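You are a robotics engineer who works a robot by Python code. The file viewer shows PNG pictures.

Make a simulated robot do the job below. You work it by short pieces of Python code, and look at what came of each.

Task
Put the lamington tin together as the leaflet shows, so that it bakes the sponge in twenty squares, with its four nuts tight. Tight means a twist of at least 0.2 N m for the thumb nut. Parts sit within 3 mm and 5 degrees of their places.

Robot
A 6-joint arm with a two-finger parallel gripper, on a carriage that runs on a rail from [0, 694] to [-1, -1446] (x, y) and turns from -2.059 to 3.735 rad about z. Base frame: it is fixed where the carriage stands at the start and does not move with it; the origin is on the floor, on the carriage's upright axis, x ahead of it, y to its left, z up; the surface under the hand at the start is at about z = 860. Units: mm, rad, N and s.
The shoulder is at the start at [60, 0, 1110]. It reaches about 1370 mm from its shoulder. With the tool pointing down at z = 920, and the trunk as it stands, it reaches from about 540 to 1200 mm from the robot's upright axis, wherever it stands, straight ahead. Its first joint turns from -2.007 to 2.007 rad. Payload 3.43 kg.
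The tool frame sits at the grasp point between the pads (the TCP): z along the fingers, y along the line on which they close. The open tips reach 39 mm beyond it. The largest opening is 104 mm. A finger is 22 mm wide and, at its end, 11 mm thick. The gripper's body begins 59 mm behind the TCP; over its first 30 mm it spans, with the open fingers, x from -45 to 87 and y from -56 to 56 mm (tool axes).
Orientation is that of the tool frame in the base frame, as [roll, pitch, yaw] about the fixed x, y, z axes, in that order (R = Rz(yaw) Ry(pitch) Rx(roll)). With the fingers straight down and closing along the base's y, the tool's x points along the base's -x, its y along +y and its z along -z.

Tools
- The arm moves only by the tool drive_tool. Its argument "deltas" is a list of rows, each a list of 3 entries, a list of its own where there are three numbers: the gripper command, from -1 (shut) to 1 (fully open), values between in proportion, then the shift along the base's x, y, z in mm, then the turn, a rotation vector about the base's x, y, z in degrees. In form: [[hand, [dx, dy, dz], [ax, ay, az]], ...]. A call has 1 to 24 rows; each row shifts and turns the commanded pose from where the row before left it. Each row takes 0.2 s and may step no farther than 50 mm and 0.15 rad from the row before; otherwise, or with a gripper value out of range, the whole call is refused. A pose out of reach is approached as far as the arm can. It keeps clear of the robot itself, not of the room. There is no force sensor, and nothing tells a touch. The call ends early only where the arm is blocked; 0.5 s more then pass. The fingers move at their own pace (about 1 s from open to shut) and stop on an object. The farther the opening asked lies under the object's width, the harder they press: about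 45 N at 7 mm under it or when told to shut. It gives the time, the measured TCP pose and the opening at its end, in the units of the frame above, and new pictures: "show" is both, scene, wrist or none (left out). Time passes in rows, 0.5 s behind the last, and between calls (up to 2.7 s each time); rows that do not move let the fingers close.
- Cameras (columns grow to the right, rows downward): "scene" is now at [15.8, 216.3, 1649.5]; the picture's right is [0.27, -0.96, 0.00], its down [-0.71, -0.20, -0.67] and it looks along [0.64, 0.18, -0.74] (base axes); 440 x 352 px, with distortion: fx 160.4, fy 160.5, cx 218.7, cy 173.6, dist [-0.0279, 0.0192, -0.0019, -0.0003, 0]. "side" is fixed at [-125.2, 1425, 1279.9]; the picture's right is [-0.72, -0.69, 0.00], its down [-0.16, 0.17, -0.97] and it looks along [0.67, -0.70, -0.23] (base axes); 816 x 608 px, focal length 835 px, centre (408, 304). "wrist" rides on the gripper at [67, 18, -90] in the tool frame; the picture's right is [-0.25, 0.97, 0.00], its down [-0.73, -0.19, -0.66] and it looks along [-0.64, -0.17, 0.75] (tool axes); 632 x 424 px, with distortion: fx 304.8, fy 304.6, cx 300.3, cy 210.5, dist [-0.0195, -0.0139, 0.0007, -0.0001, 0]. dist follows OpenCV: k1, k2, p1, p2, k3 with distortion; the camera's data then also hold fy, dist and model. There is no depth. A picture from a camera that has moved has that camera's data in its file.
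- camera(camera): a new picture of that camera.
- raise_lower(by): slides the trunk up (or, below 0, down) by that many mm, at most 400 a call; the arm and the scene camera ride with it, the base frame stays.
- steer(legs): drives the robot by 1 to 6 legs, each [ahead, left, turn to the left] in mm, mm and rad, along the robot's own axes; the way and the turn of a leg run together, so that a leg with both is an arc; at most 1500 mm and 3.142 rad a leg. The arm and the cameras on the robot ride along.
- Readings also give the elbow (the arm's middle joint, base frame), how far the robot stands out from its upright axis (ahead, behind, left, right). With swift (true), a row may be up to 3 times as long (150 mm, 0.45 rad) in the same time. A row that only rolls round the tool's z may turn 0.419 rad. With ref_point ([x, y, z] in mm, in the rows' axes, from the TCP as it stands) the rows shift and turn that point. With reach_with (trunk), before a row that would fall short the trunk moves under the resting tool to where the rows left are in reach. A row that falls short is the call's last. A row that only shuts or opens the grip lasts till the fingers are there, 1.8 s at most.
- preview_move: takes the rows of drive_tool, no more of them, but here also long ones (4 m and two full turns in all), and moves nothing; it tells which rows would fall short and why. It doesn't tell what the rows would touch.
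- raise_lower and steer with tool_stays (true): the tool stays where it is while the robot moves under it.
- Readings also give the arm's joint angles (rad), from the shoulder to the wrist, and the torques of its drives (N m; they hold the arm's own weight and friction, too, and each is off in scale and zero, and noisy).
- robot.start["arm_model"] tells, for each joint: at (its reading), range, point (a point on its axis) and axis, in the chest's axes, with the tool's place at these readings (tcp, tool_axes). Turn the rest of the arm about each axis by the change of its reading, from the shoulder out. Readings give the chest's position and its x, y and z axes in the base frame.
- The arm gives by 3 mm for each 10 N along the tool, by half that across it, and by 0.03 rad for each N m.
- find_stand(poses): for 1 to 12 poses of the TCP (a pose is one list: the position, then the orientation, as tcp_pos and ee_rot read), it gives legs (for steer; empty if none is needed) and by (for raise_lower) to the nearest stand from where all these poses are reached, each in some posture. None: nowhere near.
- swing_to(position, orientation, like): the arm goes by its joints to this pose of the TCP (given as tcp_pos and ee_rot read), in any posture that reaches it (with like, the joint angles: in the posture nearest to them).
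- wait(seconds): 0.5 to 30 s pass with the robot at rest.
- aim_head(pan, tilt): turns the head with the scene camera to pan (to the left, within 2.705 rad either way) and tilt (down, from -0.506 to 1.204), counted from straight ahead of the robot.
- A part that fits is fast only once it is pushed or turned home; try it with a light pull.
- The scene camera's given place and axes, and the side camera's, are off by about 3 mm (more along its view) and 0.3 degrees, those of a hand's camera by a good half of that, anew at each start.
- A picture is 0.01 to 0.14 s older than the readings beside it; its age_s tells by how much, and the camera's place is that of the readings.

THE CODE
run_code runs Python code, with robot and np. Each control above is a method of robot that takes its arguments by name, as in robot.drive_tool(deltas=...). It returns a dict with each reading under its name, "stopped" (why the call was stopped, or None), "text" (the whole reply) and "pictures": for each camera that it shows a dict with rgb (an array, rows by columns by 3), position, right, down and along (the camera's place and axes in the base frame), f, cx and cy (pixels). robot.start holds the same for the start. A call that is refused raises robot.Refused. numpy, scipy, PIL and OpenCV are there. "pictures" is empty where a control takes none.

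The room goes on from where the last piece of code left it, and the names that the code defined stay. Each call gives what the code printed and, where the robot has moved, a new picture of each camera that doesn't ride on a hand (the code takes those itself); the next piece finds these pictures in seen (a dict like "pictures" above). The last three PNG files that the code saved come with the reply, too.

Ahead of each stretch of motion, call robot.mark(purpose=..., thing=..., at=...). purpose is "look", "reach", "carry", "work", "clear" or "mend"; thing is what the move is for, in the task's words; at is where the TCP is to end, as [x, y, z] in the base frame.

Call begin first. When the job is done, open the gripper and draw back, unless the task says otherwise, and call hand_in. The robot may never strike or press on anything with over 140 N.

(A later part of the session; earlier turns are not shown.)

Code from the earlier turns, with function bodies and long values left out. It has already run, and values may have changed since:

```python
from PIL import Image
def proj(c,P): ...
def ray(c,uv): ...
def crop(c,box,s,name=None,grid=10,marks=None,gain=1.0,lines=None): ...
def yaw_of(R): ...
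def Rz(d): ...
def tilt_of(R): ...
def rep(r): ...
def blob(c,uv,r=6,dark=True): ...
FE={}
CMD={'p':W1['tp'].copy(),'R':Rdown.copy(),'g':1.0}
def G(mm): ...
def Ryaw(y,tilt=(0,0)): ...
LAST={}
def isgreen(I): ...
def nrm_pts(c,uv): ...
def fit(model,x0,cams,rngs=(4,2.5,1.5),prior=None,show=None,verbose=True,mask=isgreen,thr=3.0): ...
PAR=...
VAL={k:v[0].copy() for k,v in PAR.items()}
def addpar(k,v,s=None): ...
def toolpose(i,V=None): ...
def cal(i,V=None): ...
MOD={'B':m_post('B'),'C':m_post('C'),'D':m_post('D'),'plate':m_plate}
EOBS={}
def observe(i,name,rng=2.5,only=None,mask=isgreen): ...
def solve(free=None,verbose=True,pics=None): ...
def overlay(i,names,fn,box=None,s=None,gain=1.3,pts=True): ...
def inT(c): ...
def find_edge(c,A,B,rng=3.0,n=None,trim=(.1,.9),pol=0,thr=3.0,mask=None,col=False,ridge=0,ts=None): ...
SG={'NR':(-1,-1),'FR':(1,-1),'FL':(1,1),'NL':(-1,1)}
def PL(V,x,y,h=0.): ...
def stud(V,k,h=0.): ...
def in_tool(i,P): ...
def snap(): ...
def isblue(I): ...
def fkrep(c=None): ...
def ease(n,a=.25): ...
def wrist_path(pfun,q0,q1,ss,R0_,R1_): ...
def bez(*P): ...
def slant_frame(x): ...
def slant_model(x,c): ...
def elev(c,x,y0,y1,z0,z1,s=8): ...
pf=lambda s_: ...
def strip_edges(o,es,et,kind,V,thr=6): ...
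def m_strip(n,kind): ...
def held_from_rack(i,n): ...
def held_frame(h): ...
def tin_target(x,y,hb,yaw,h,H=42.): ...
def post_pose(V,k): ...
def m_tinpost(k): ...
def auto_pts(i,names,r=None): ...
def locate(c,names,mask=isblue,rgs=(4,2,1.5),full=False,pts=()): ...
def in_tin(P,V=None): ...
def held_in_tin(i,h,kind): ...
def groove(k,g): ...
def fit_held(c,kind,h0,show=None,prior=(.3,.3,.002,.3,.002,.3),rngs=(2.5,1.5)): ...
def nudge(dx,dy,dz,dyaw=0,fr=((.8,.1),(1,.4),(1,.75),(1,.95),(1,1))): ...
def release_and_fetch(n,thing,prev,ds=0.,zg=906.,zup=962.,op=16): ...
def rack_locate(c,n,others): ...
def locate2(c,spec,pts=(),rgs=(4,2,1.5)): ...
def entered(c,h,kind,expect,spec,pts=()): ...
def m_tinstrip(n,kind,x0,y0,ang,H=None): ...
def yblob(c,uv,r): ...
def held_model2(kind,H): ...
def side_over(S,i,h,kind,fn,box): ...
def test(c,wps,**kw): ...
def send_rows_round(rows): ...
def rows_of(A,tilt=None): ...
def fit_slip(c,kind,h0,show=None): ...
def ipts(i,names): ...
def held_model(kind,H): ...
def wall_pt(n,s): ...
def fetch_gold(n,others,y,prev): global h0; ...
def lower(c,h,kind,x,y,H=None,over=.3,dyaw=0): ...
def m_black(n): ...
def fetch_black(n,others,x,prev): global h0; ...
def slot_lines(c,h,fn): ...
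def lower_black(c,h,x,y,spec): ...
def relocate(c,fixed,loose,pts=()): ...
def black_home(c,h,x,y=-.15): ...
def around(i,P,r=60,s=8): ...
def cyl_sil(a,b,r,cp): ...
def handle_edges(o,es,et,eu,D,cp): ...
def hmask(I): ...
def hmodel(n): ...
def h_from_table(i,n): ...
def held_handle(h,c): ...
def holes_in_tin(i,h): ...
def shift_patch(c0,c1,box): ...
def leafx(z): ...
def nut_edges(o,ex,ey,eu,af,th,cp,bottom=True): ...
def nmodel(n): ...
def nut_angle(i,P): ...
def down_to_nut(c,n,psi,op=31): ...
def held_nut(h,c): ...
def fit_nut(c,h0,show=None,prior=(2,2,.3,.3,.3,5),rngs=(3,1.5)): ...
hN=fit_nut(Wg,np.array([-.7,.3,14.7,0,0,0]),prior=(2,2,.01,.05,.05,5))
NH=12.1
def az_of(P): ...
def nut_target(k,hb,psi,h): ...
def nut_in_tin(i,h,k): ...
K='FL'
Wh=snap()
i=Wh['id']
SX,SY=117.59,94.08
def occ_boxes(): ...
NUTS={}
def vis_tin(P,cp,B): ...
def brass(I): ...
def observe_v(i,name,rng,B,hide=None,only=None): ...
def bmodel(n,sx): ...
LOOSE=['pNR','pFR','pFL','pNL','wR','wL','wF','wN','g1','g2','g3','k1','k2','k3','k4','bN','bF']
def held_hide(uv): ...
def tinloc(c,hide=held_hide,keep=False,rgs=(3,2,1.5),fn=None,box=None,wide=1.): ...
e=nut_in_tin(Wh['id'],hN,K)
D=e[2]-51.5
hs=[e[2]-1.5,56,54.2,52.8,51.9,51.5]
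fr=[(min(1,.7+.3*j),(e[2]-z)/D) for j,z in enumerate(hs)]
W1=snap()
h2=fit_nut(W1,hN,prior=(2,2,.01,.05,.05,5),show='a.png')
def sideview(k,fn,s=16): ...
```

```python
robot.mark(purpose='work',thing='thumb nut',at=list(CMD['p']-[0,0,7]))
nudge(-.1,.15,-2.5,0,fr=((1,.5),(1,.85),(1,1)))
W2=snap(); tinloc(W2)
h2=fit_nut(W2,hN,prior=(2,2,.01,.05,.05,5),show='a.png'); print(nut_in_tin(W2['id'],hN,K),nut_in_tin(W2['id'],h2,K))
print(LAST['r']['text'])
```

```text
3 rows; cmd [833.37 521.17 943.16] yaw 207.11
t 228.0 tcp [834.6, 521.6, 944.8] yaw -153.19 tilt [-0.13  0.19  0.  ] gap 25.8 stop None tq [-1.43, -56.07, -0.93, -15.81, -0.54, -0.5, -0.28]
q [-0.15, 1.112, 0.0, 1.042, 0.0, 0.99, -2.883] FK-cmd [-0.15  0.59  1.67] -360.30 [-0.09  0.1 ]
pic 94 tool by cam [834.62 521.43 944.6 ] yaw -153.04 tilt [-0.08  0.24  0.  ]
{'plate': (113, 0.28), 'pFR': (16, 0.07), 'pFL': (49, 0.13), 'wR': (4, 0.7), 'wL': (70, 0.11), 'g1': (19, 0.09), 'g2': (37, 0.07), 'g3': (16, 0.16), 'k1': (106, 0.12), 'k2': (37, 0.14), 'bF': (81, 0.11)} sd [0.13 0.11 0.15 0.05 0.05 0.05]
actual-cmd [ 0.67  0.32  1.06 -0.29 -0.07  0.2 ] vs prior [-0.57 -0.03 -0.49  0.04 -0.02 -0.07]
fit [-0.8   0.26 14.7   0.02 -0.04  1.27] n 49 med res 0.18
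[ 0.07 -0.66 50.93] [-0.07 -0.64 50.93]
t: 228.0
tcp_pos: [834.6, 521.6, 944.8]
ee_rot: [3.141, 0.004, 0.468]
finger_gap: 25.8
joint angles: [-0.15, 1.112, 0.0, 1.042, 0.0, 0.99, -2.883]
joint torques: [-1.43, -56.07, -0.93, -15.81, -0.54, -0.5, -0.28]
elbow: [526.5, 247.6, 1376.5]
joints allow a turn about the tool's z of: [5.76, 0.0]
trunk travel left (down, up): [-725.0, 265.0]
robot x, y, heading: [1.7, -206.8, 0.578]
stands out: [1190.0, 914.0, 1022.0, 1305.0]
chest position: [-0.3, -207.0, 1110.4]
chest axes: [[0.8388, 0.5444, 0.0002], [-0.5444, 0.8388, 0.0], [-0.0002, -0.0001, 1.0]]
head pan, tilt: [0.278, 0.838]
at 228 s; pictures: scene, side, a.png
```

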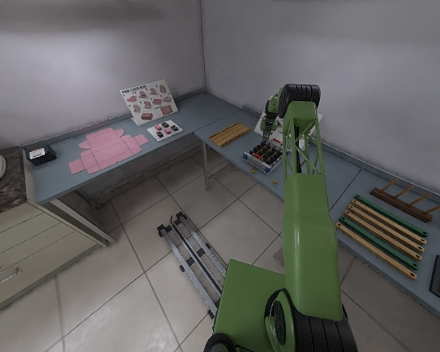

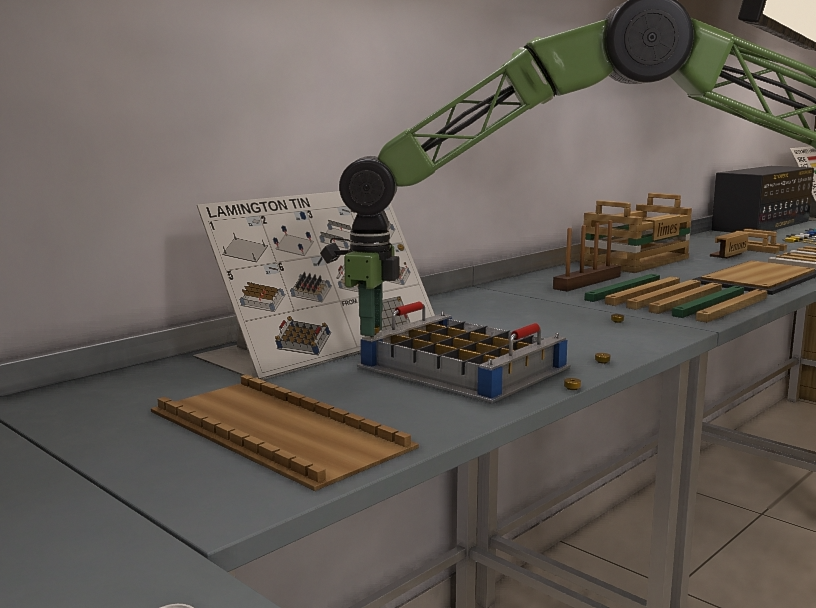

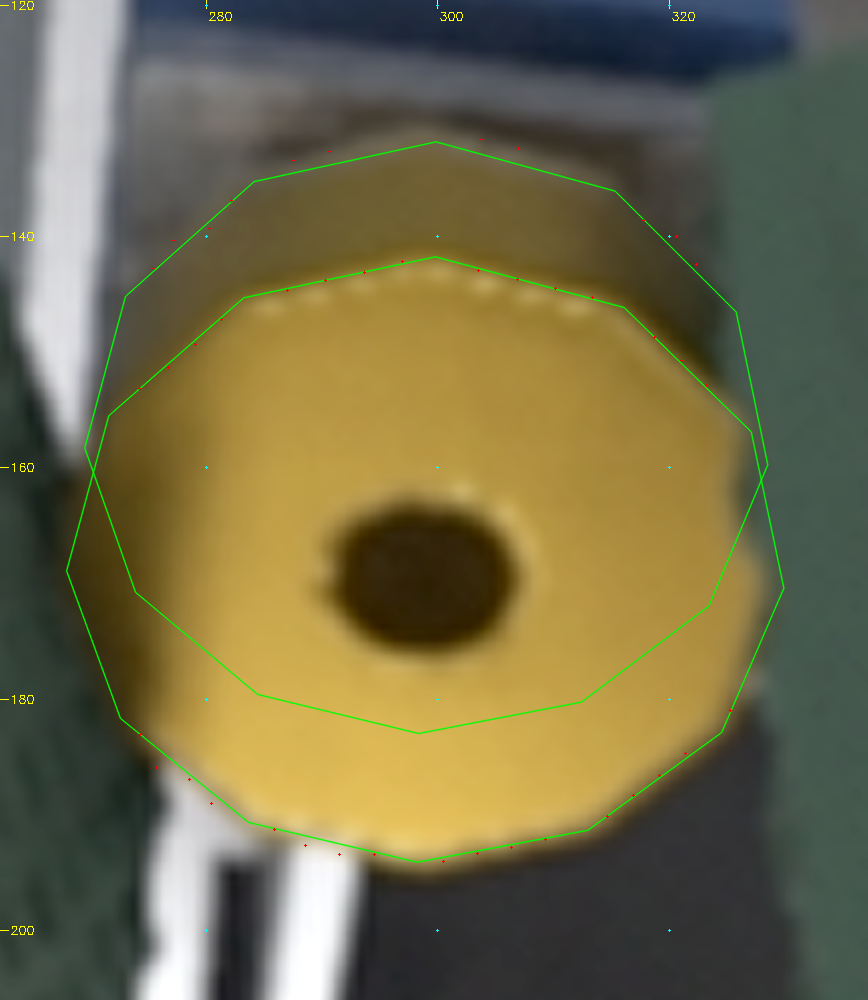

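```python
def roll_prof(dpsi,vmax=23.5,acc=12.):
    a=abs(dpsi)
    for n in range(1,40):
        v=np.minimum(vmax,acc*np.minimum(np.arange(1,n+1),np.arange(n,0,-1)))
        if v.sum()>=a: break
    return np.cumsum(v)/v.sum()
def roll(dpsi,dz=0.,op=None,off=(0,0),dxy=(0,0),vmax=23.5,acc=12.,dry=False):
    fr=roll_prof(dpsi,vmax,acc); p0=CMD['p'].copy(); y0=CMD['yaw']; g=CMD['g'] if op is None else G(op); o=np.r_[off,0]
    rows=[]; p=p0.copy(); y=y0
    for f in fr:
        yy=y0+dpsi*f; pp=p0+Ryaw(y0)@o-Ryaw(yy)@o+np.r_[dxy,dz]*f
        rows.append([float(np.clip(g,-1,1)),[float(x) for x in pp-p],[0.,0.,float(yy-y)]]); p=pp; y=yy
    t=robot.preview_move(deltas=rows)['text']
    if 'every row' not in t: raise RuntimeError(t)
    r=robot.drive_tool(deltas=rows); LAST['r']=r
    if r['stopped']: print('STOPPED',r['text']); raise RuntimeError('stopped')
    CMD.update(p=p,R=Rz(dpsi)@CMD['R'],yaw=y,g=rows[-1][0]); print(len(rows),'rows; cmd',p,'yaw %.2f'%y); rep(r); print(r['joint angles'])
    return r
print(CMD['R'],CMD['tilt'])
try:
    roll(-165,-.8,off=(-.6,0),dxy=(0,.3))
    W3=snap(); tinloc(W3,fn='b.png')
    h2=fit_nut(W3,hN,prior=(2,2,.01,.05,.05,5),show='a.png'); print(nut_in_tin(W3['id'],hN,K),nut_in_tin(W3['id'],h2,K))
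except robot.Refused as e: print('refused',e)
```

```text
[[ 0.89  0.46  0.  ]
 [ 0.46 -0.89  0.  ]
 [ 0.    0.   -1.  ]] [0. 0.]
8 rows; cmd [832.39 520.79 942.36] yaw 42.11
t 230.4 tcp [832.3, 520.5, 945.4] yaw 42.26 tilt [ 0.05 -0.11 -0.  ] gap 25.8 stop None tq [-3.54, -57.73, -0.45, -13.58, 0.08, -0.14, -0.47]
[-0.152, 1.108, 0.0, 1.052, 0.0, 0.977, -0.012]
pic 95 tool by cam [833.95 519.78 944.58] yaw 42.29 tilt [ 0.11 -0.2   0.  ]
{'plate': (23, 0.18), 'pFL': (21, 0.13), 'wL': (36, 0.22), 'g2': (7, 0.17), 'g3': (22, 0.13), 'k1': (28, 0.23), 'bF': (51, 0.05)} sd [0.2  0.13 0.26 0.07 0.07 0.09]
actual-cmd [ 0.35 -0.02  2.24  0.28  0.12 -0.17] vs prior [-0.39  0.63 -0.4   0.03 -0.01  0.12]
fit [-0.59  0.36 14.7   0.02 -0.03 -3.04] n 50 med res 0.39
[-0.28  0.05 51.31] [-0.37  0.01 51.31]
at 230 s; pictures: scene, side, b.png, a.png
```

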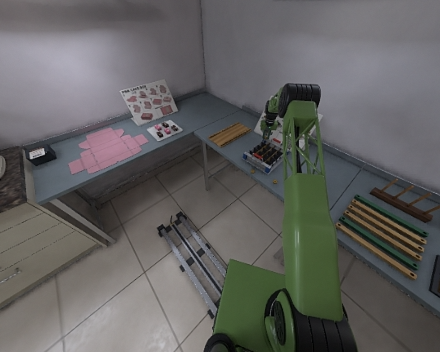

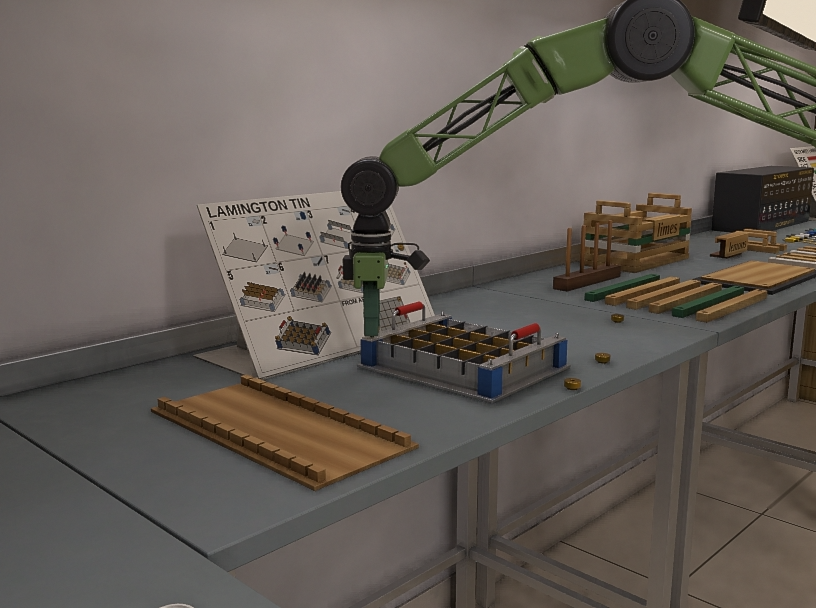

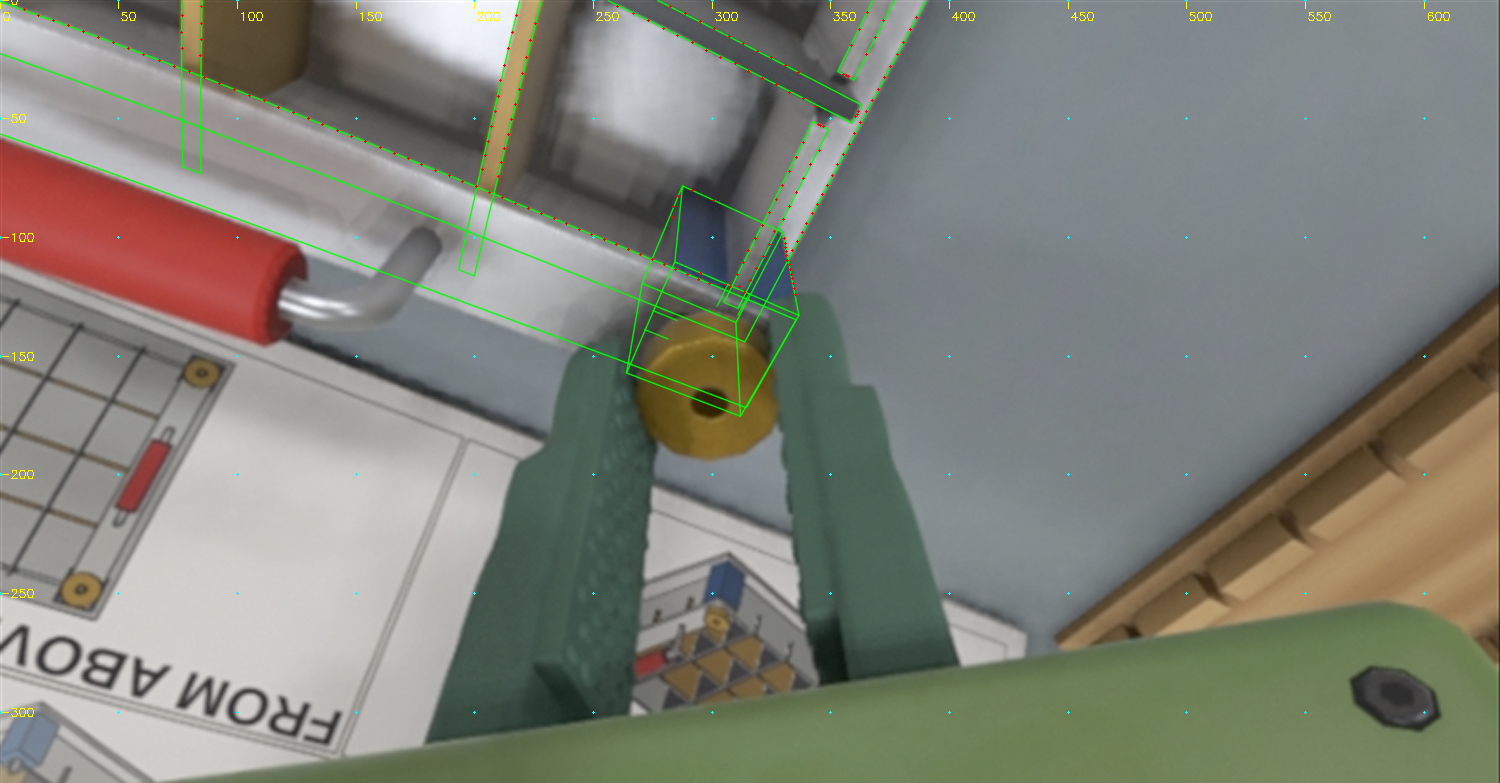

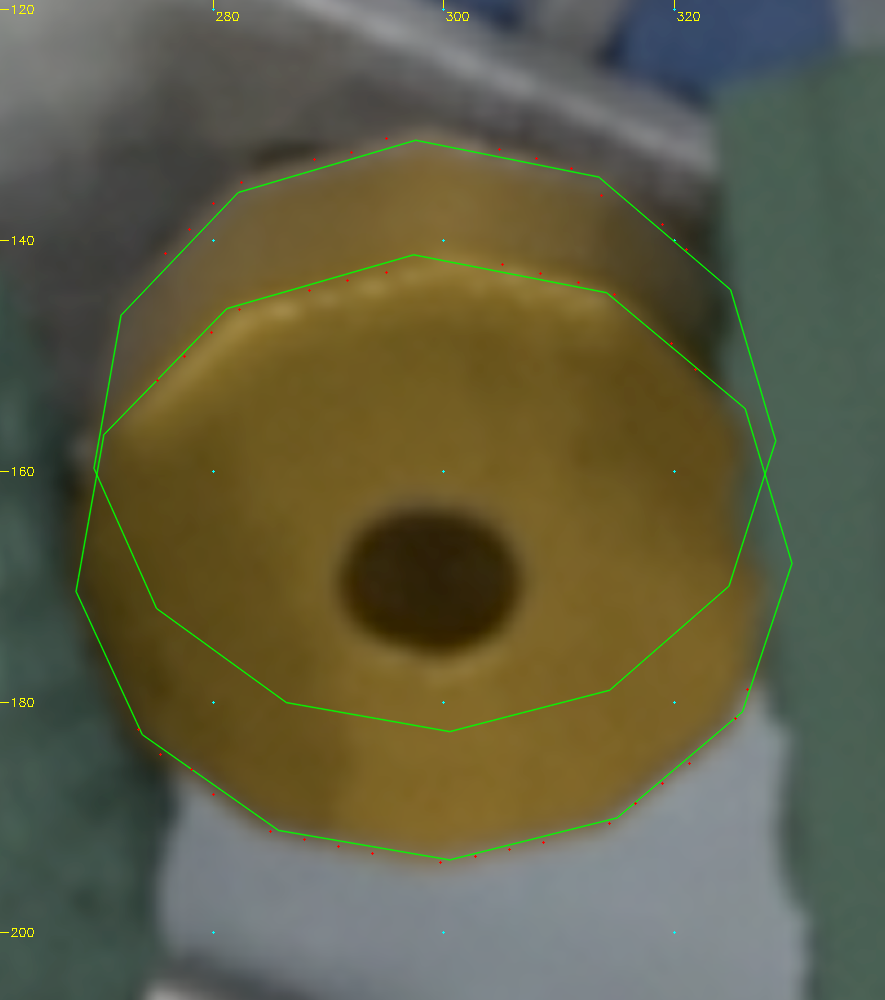

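```python
fkrep()
roll(-165,0,off=(-.6,0),dxy=(.3,-.1)); fkrep()
W4=snap(); tinloc(W4,fn='b.png')
h2=fit_nut(W4,hN,prior=(2,2,.01,.05,.05,5),show='a.png'); print(nut_in_tin(W4['id'],hN,K),nut_in_tin(W4['id'],h2,K))
S2=sideview(K,'c.png')
```

```text
q [-0.152, 1.108, 0.0, 1.052, 0.0, 0.977, -0.012] FK-cmd [-1.2   1.96  2.57] 0.31 [ 0.18 -0.19]
8 rows; cmd [833.46 521.6  942.36] yaw -122.89
t 232.8 tcp [832.1, 520.8, 943.7] yaw -122.70 tilt [ 0.01  0.02 -0.  ] gap 25.8 stop None tq [-1.09, -57.44, -0.64, -15.82, -0.64, -0.42, -0.38]
[-0.152, 1.114, 0.0, 1.042, -0.002, 0.988, 2.871]
q [-0.152, 1.114, 0.0, 1.042, -0.002, 0.988, 2.871] FK-cmd [-1.32  1.52  0.37] 0.19 [-0.16  0.04]
pic 96 tool by cam [834.63 522.36 943.4 ] yaw -122.77 tilt [-0.2   0.04 -0.  ]
{'plate': (207, 0.17), 'pFR': (19, 0.05), 'pFL': (48, 0.09), 'pNL': (23, 0.18), 'wL': (64, 0.2), 'g2': (9, 0.1), 'g3': (48, 0.09), 'k1': (20, 0.07), 'k2': (20, 0.11), 'k3': (8, 0.07), 'k4': (8, 0.13), 'bF': (40, 0.04)} sd [0.12 0.14 0.15 0.06 0.04 0.04]
actual-cmd [ 0.35  0.11  1.1   0.13 -0.11 -0.02] vs prior [ 0.44  0.13 -0.1  -0.02 -0.06 -0.03]
fit [-0.78  0.12 14.7   0.01 -0.05 -1.5 ] n 50 med res 0.26
[ 0.32 -0.62 50.17] [ 0.08 -0.57 50.17]
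at 233 s; pictures: scene, side, b.png, a.png, c.png
```

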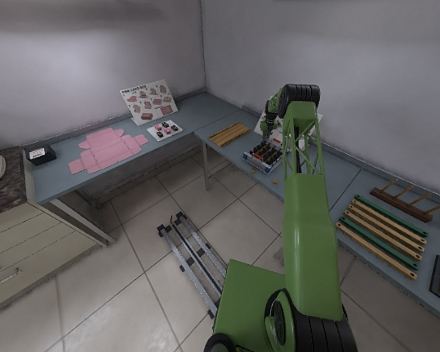

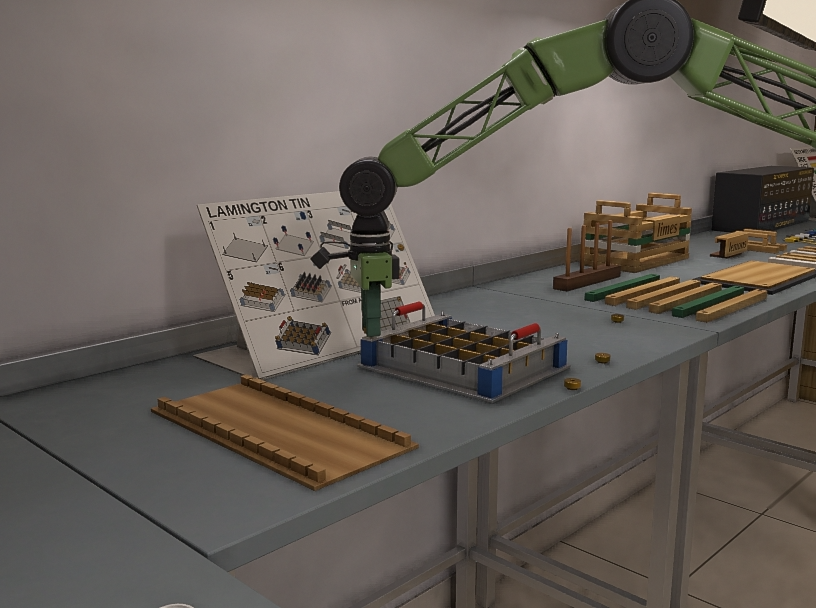

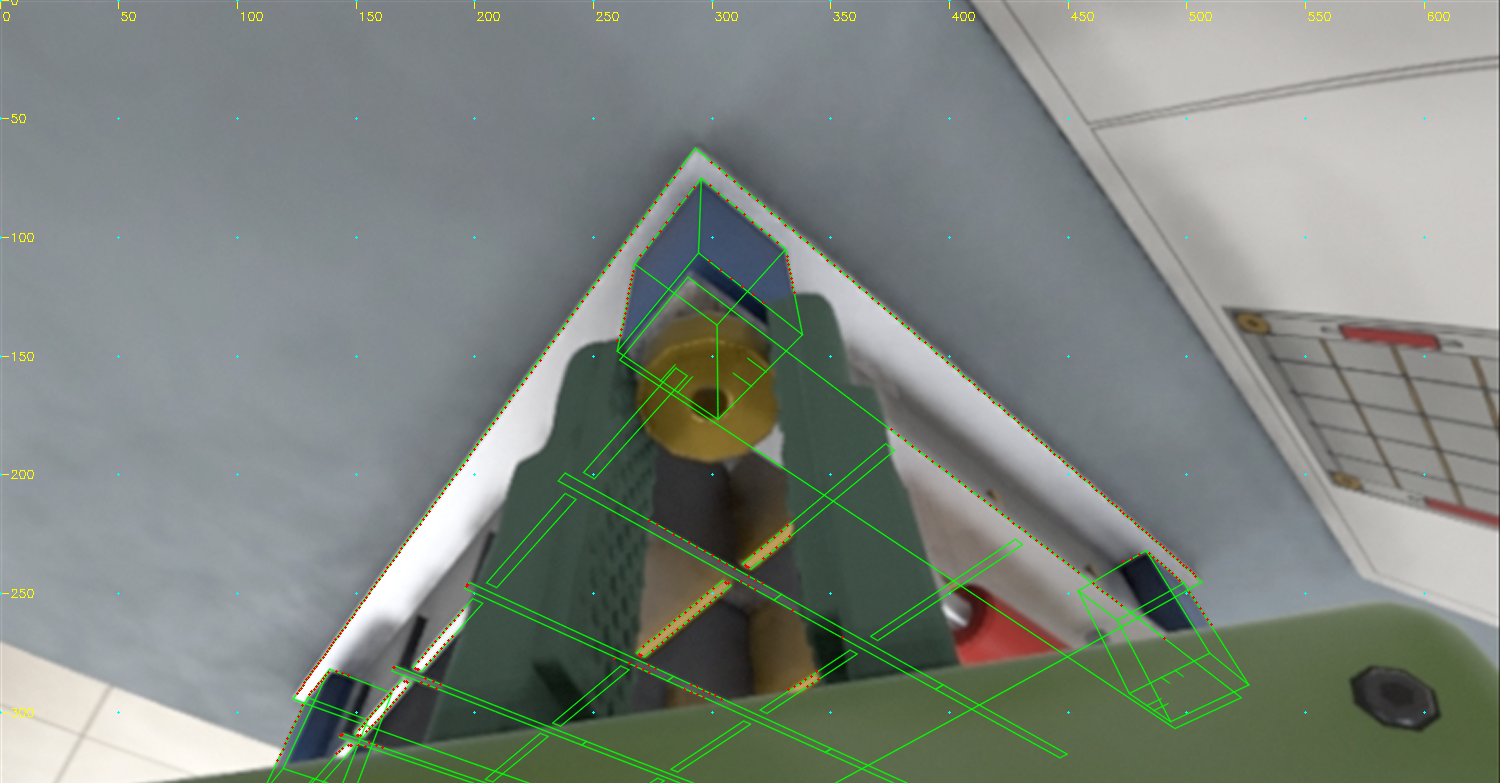

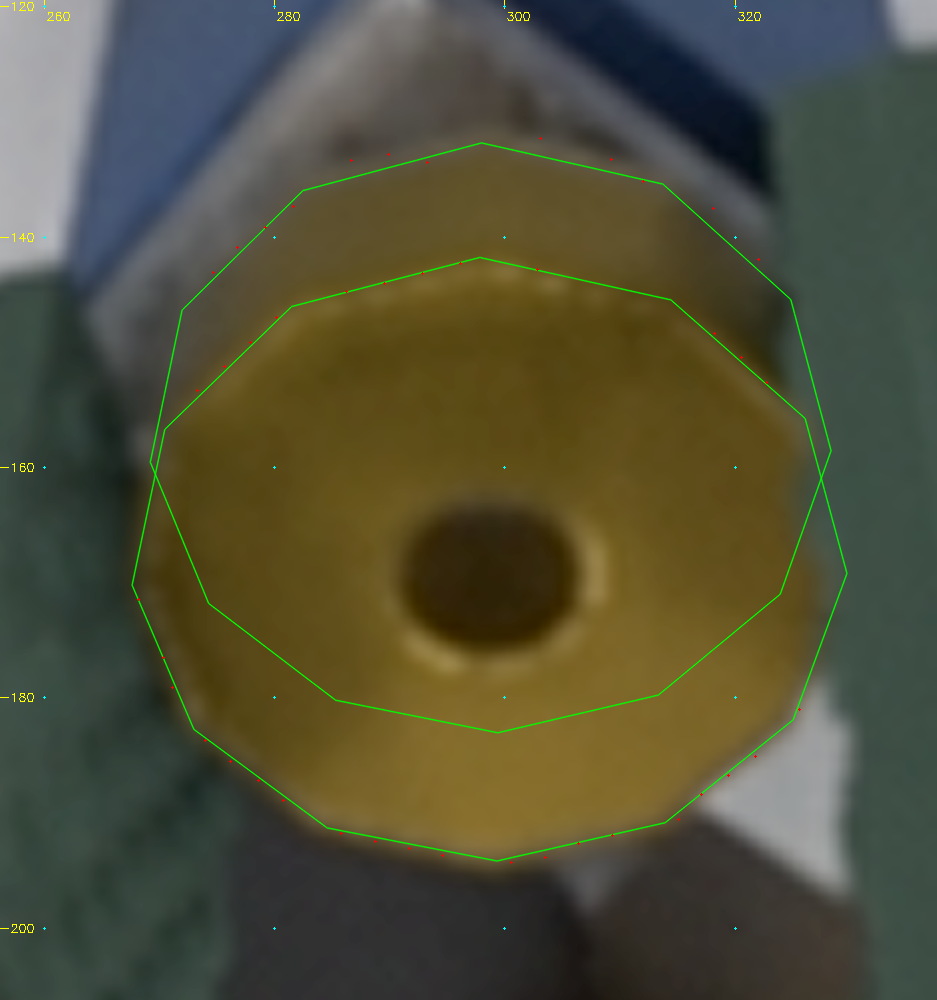

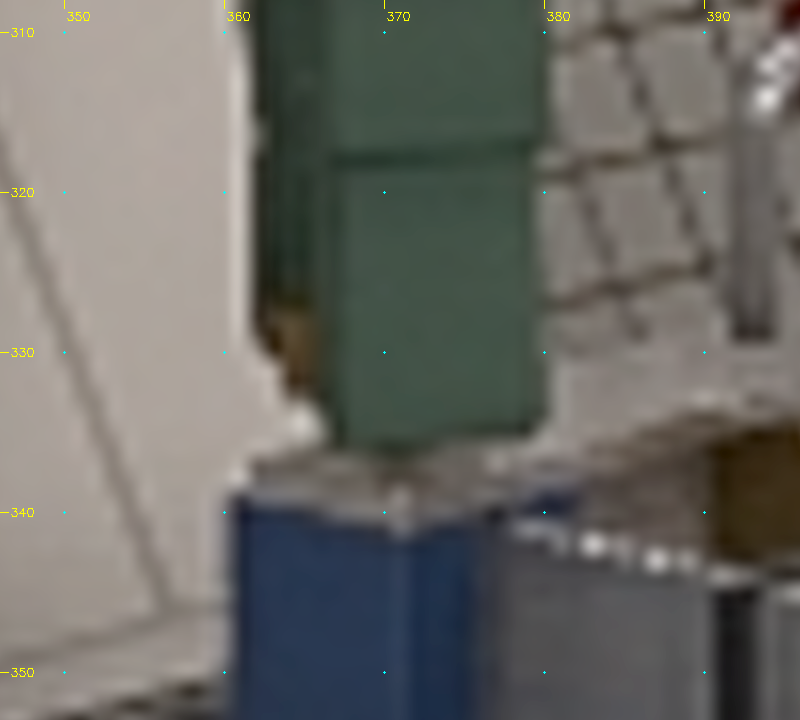

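```python
def roll(dpsi,dz=0.,op=None,off=(0,0),dxy=(0,0),vmax=23.5,acc=12.,pre=None):
    fr=roll_prof(dpsi,vmax,acc); p0=CMD['p'].copy(); y0=CMD['yaw']; g=float(np.clip(CMD['g'] if op is None else G(op),-1,1)); o=np.r_[off,0]
    rows=[]; p=p0.copy(); y=y0
    if op is not None and abs(g-CMD['g'])>1e-6: rows.append([g,[0.,0.,0.],[0.,0.,0.]])
    for f in fr:
        yy=y0+dpsi*f; pp=p0+Ryaw(y0)@o-Ryaw(yy)@o+np.r_[dxy,dz]*f
        rows.append([g,[float(x) for x in pp-p],[0.,0.,float(yy-y)]]); p=pp; y=yy
    t=robot.preview_move(deltas=rows)['text']
    if 'every row' not in t: raise RuntimeError(t)
    r=robot.drive_tool(deltas=rows); LAST['r']=r
    if r['stopped']: print('STOPPED',r['text']); raise RuntimeError('stopped')
    CMD.update(p=p,R=Rz(dpsi)@CMD['R'],yaw=y,g=g); print(len(rows),'rows; cmd',p,'yaw %.2f'%y); rep(r)
    return r
def hole_uv(c,h): 
    return blob(c,proj(inT(c),np.array(h[:3])),11)
def nut_on_stud(c,k,h0,show=None):
    """nut's top centre from the hole and the outline; height by putting it on the stud's axis"""
    i=c['id']; cc=cal(i); uv=hole_uv(c,h0); d=ray(cc,uv)[0]; s=stud(VAL,k,0)
    t=((s-cc['position'])[:2]@d[:2])/(d[:2]@d[:2]); P=cc['position']+d*t; e=in_tin(P)-np.r_[in_tin(s)[:2],NH]
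    o=in_tool(i,P); hf=fit(held_nut,np.r_[o,0,0,0],[inT(c)],rngs=(2.5,1.5),prior=(2,2,.01,.05,.05,8),show=show,verbose=False)
    print('hole px',uv,'-> side offset/bottom h',e,'in tool',o,'outline',hf[:3],'turn %.1f'%hf[5]); return o,e,hf
for c_ in(W2,W3,W4): nut_on_stud(c_,K,hN)
roll(330,+.6,op=32,dxy=(-.3,-.1))
W5=snap(); tinloc(W5,fn='b.png'); o,e,hf=nut_on_stud(W5,K,hN,show='a.png')
S3=sideview(K,'c.png')
```

```text
hole px [298.69 169.57] -> side offset/bottom h [ 0.07 -0.52 51.07] in tool [-0.67  0.2  14.56] outline [-0.72  0.29 14.56] turn 1.2
hole px [298.77 169.47] -> side offset/bottom h [-0.02  0.04 50.99] in tool [-0.92  0.16 15.02] outline [-0.82  0.34 15.02] turn -2.1
hole px [298.58 169.49] -> side offset/bottom h [ 0.3  -0.38 50.47] in tool [-0.51  0.19 14.39] outline [-0.6   0.2  14.39] turn 2.1
17 rows; cmd [833.16 521.5  942.96] yaw 207.11
t 237.6 tcp [834.1, 521.9, 941.0] yaw -152.78 tilt [-0.07  0.22 -0.  ] gap 31.5 stop None tq [-1.64, -60.16, -1.03, -17.13, -0.68, -0.54, -0.34]
pic 97 tool by cam [833.58 522.39 942.06] yaw -152.79 tilt [-0.17  0.18 -0.  ]
{'plate': (112, 0.23), 'pFR': (14, 0.05), 'pFL': (47, 0.11), 'wR': (4, 0.52), 'wL': (68, 0.12), 'g1': (14, 0.07), 'g2': (29, 0.11), 'g3': (21, 0.11), 'k1': (75, 0.12), 'k2': (45, 0.1), 'bF': (79, 0.15)} sd [0.14 0.1  0.15 0.05 0.05 0.05]
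actual-cmd [ 0.74  0.38 -1.89  0.09 -0.1   0.21] vs prior [ 0.06 -0.27 -0.46  0.03  0.01 -0.02]
hole px [299.17 172.52] -> side offset/bottom h [ 0.05 -0.32 50.16] in tool [-0.67  0.41 12.32] outline [-0.67  0.5  12.32] turn 1.0
at 238 s; pictures: scene, side, b.png, a.png, c.png
```

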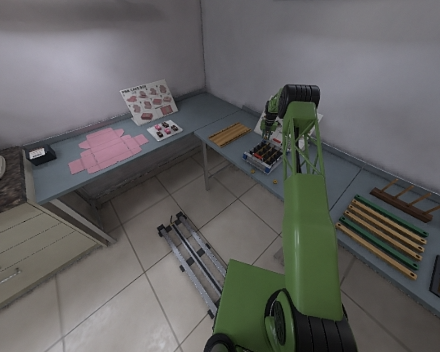

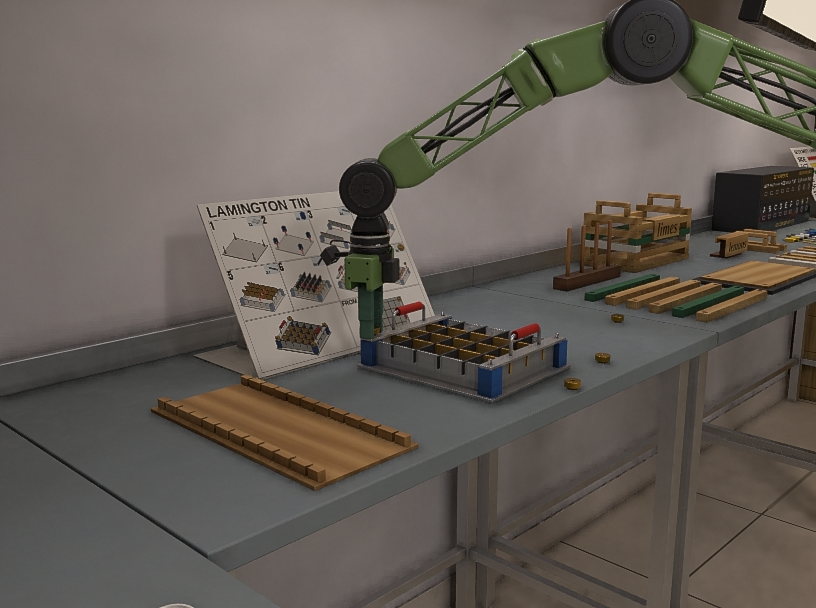

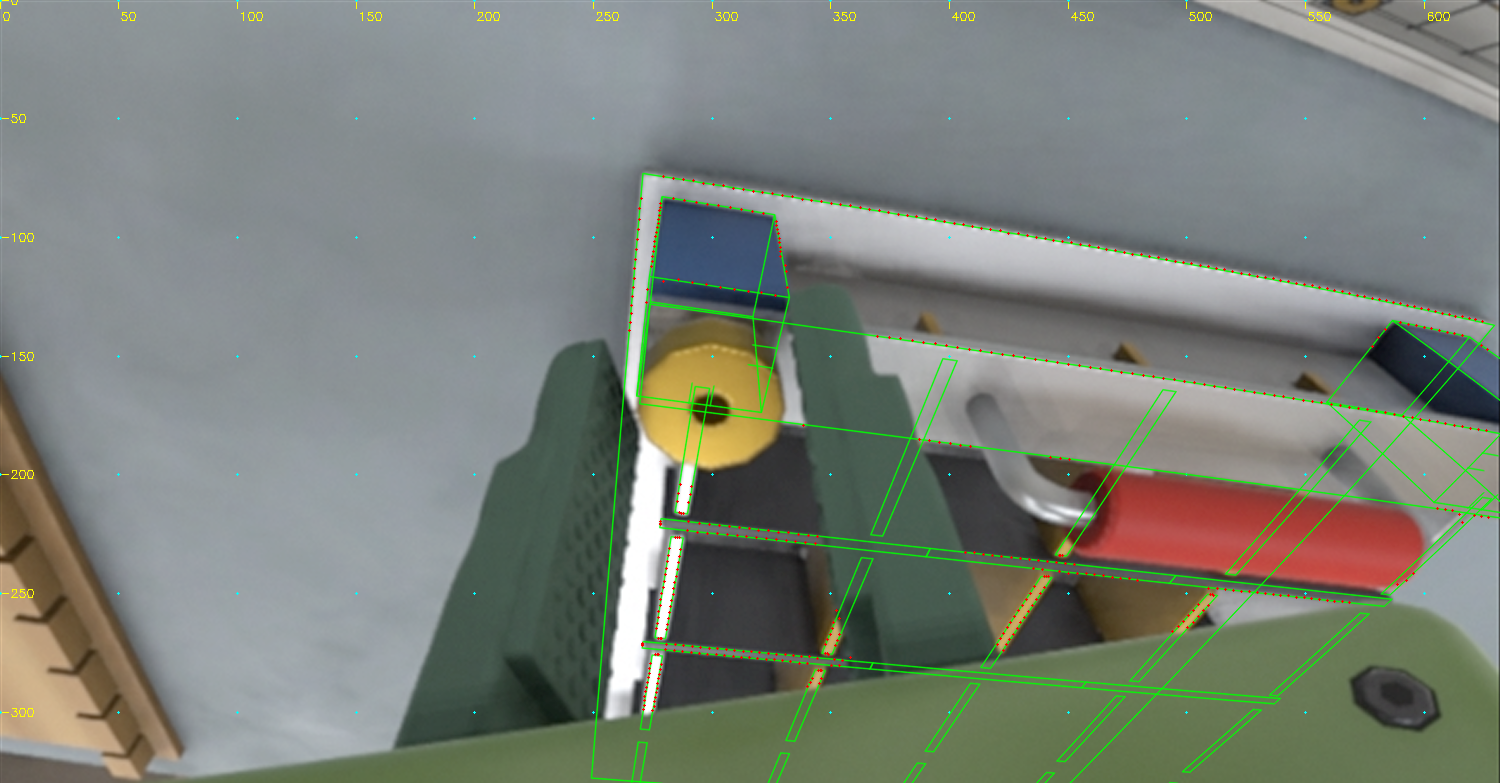

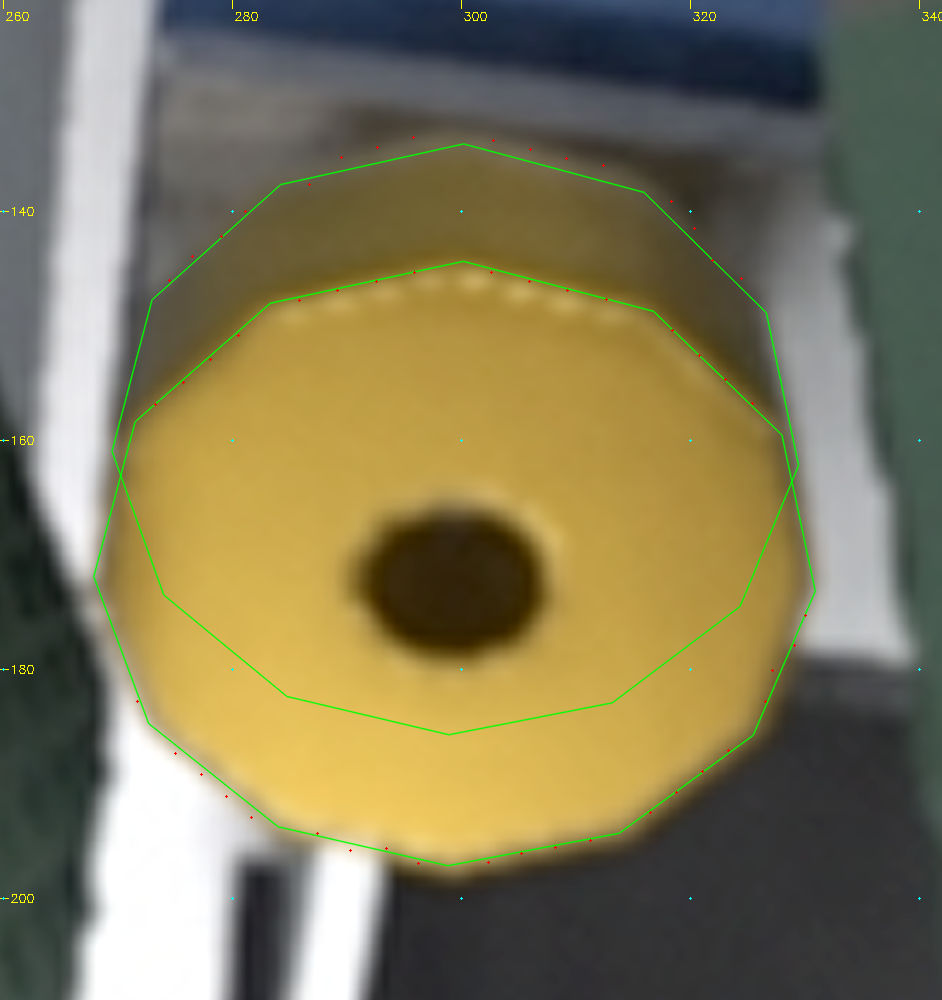

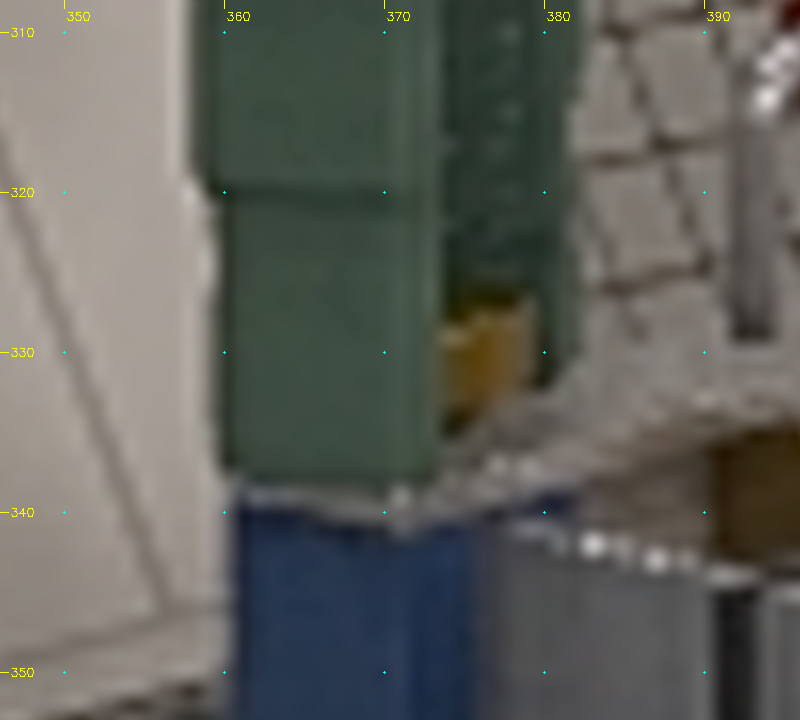

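```python
ZN=14.6
def cycle(k,o,turn=330,pitch=1.,back=330,fn=None,zt=ZN):
    p0=CMD['p'].copy(); y0=CMD['yaw']; drop=pitch*turn/360
    roll(-turn,-drop,op=0,off=(o[0],0))
    ca=snap(); tinloc(ca); oa,ea,ha=nut_on_stud(ca,k,np.r_[o[0],.3,o[2]])
    want=p0+Ryaw(y0)@[o[0],o[1]-.3,0]*.8+[0,0,-drop+np.clip((zt-o[2])*.7,-1.2,1.2)]
    d=want-CMD['p']
    roll(back,d[2],op=32,dxy=d[:2])
    cb=snap(); tinloc(cb,fn=fn); ob,eb,hb=nut_on_stud(cb,k,np.r_[0,.3,o[2]+.7],show='a.png')
    return ob,eb,hb
o,e,hf=cycle(K,o,fn='b.png')
```

```text
17 rows; cmd [832.92 521.76 942.04] yaw -122.89
t 242.6 tcp [835.0, 521.8, 941.1] yaw -122.82 tilt [-0.18 -0.06 -0.  ] gap 24.3 stop None tq [-0.33, -61.64, -0.72, -16.64, -0.33, 0.37, -0.31]
pic 98 tool by cam [833.99 522.81 940.21] yaw -122.93 tilt [-0.14  0.11  0.  ]
{'plate': (207, 0.13), 'pFR': (17, 0.03), 'pFL': (41, 0.07), 'pNL': (21, 0.27), 'wL': (60, 0.13), 'g3': (45, 0.08), 'k1': (19, 0.06), 'k2': (13, 0.15), 'k3': (10, 0.08), 'k4': (3, 0.04), 'bF': (43, 0.08)} sd [0.12 0.14 0.16 0.06 0.05 0.04]
actual-cmd [ 1.2   0.55 -2.3  -0.1  -0.14  0.01] vs prior [-0.37  0.   -0.91  0.01 -0.01 -0.12]
hole px [299.02 174.07] -> side offset/bottom h [ 0.27 -0.34 49.17] in tool [-1.17  0.22 11.99] outline [-1.35  0.16 11.98] turn 2.8
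17 rows; cmd [832.72 521.17 943.24] yaw 207.11
t 247.4 tcp [833.6, 521.4, 942.2] yaw -152.84 tilt [-0.11  0.01 -0.  ] gap 32.0 stop None tq [-1.0, -58.57, -1.86, -17.38, -0.54, -0.46, -0.06]
pic 99 tool by cam [832.85 520.82 942.09] yaw -152.80 tilt [-0.16  0.13  0.  ]
{'plate': (112, 0.26), 'pFR': (15, 0.06), 'pFL': (49, 0.13), 'wR': (4, 0.34), 'wL': (69, 0.11), 'g1': (16, 0.08), 'g2': (30, 0.05), 'g3': (22, 0.18), 'k1': (105, 0.1), 'k2': (45, 0.13), 'bF': (80, 0.11)} sd [0.14 0.1  0.15 0.05 0.05 0.05]
actual-cmd [ 0.47  0.81 -1.27 -0.04 -0.11  0.07] vs prior [-0.04  0.87 -0.17  0.02 -0.   -0.11]
hole px [299.74 168.55] -> side offset/bottom h [ 0.05 -0.3  49.13] in tool [-0.1   0.79 14.25] outline [-0.16  0.87 14.25] turn 5.1
at 247 s; pictures: scene, side, b.png, a.png
```

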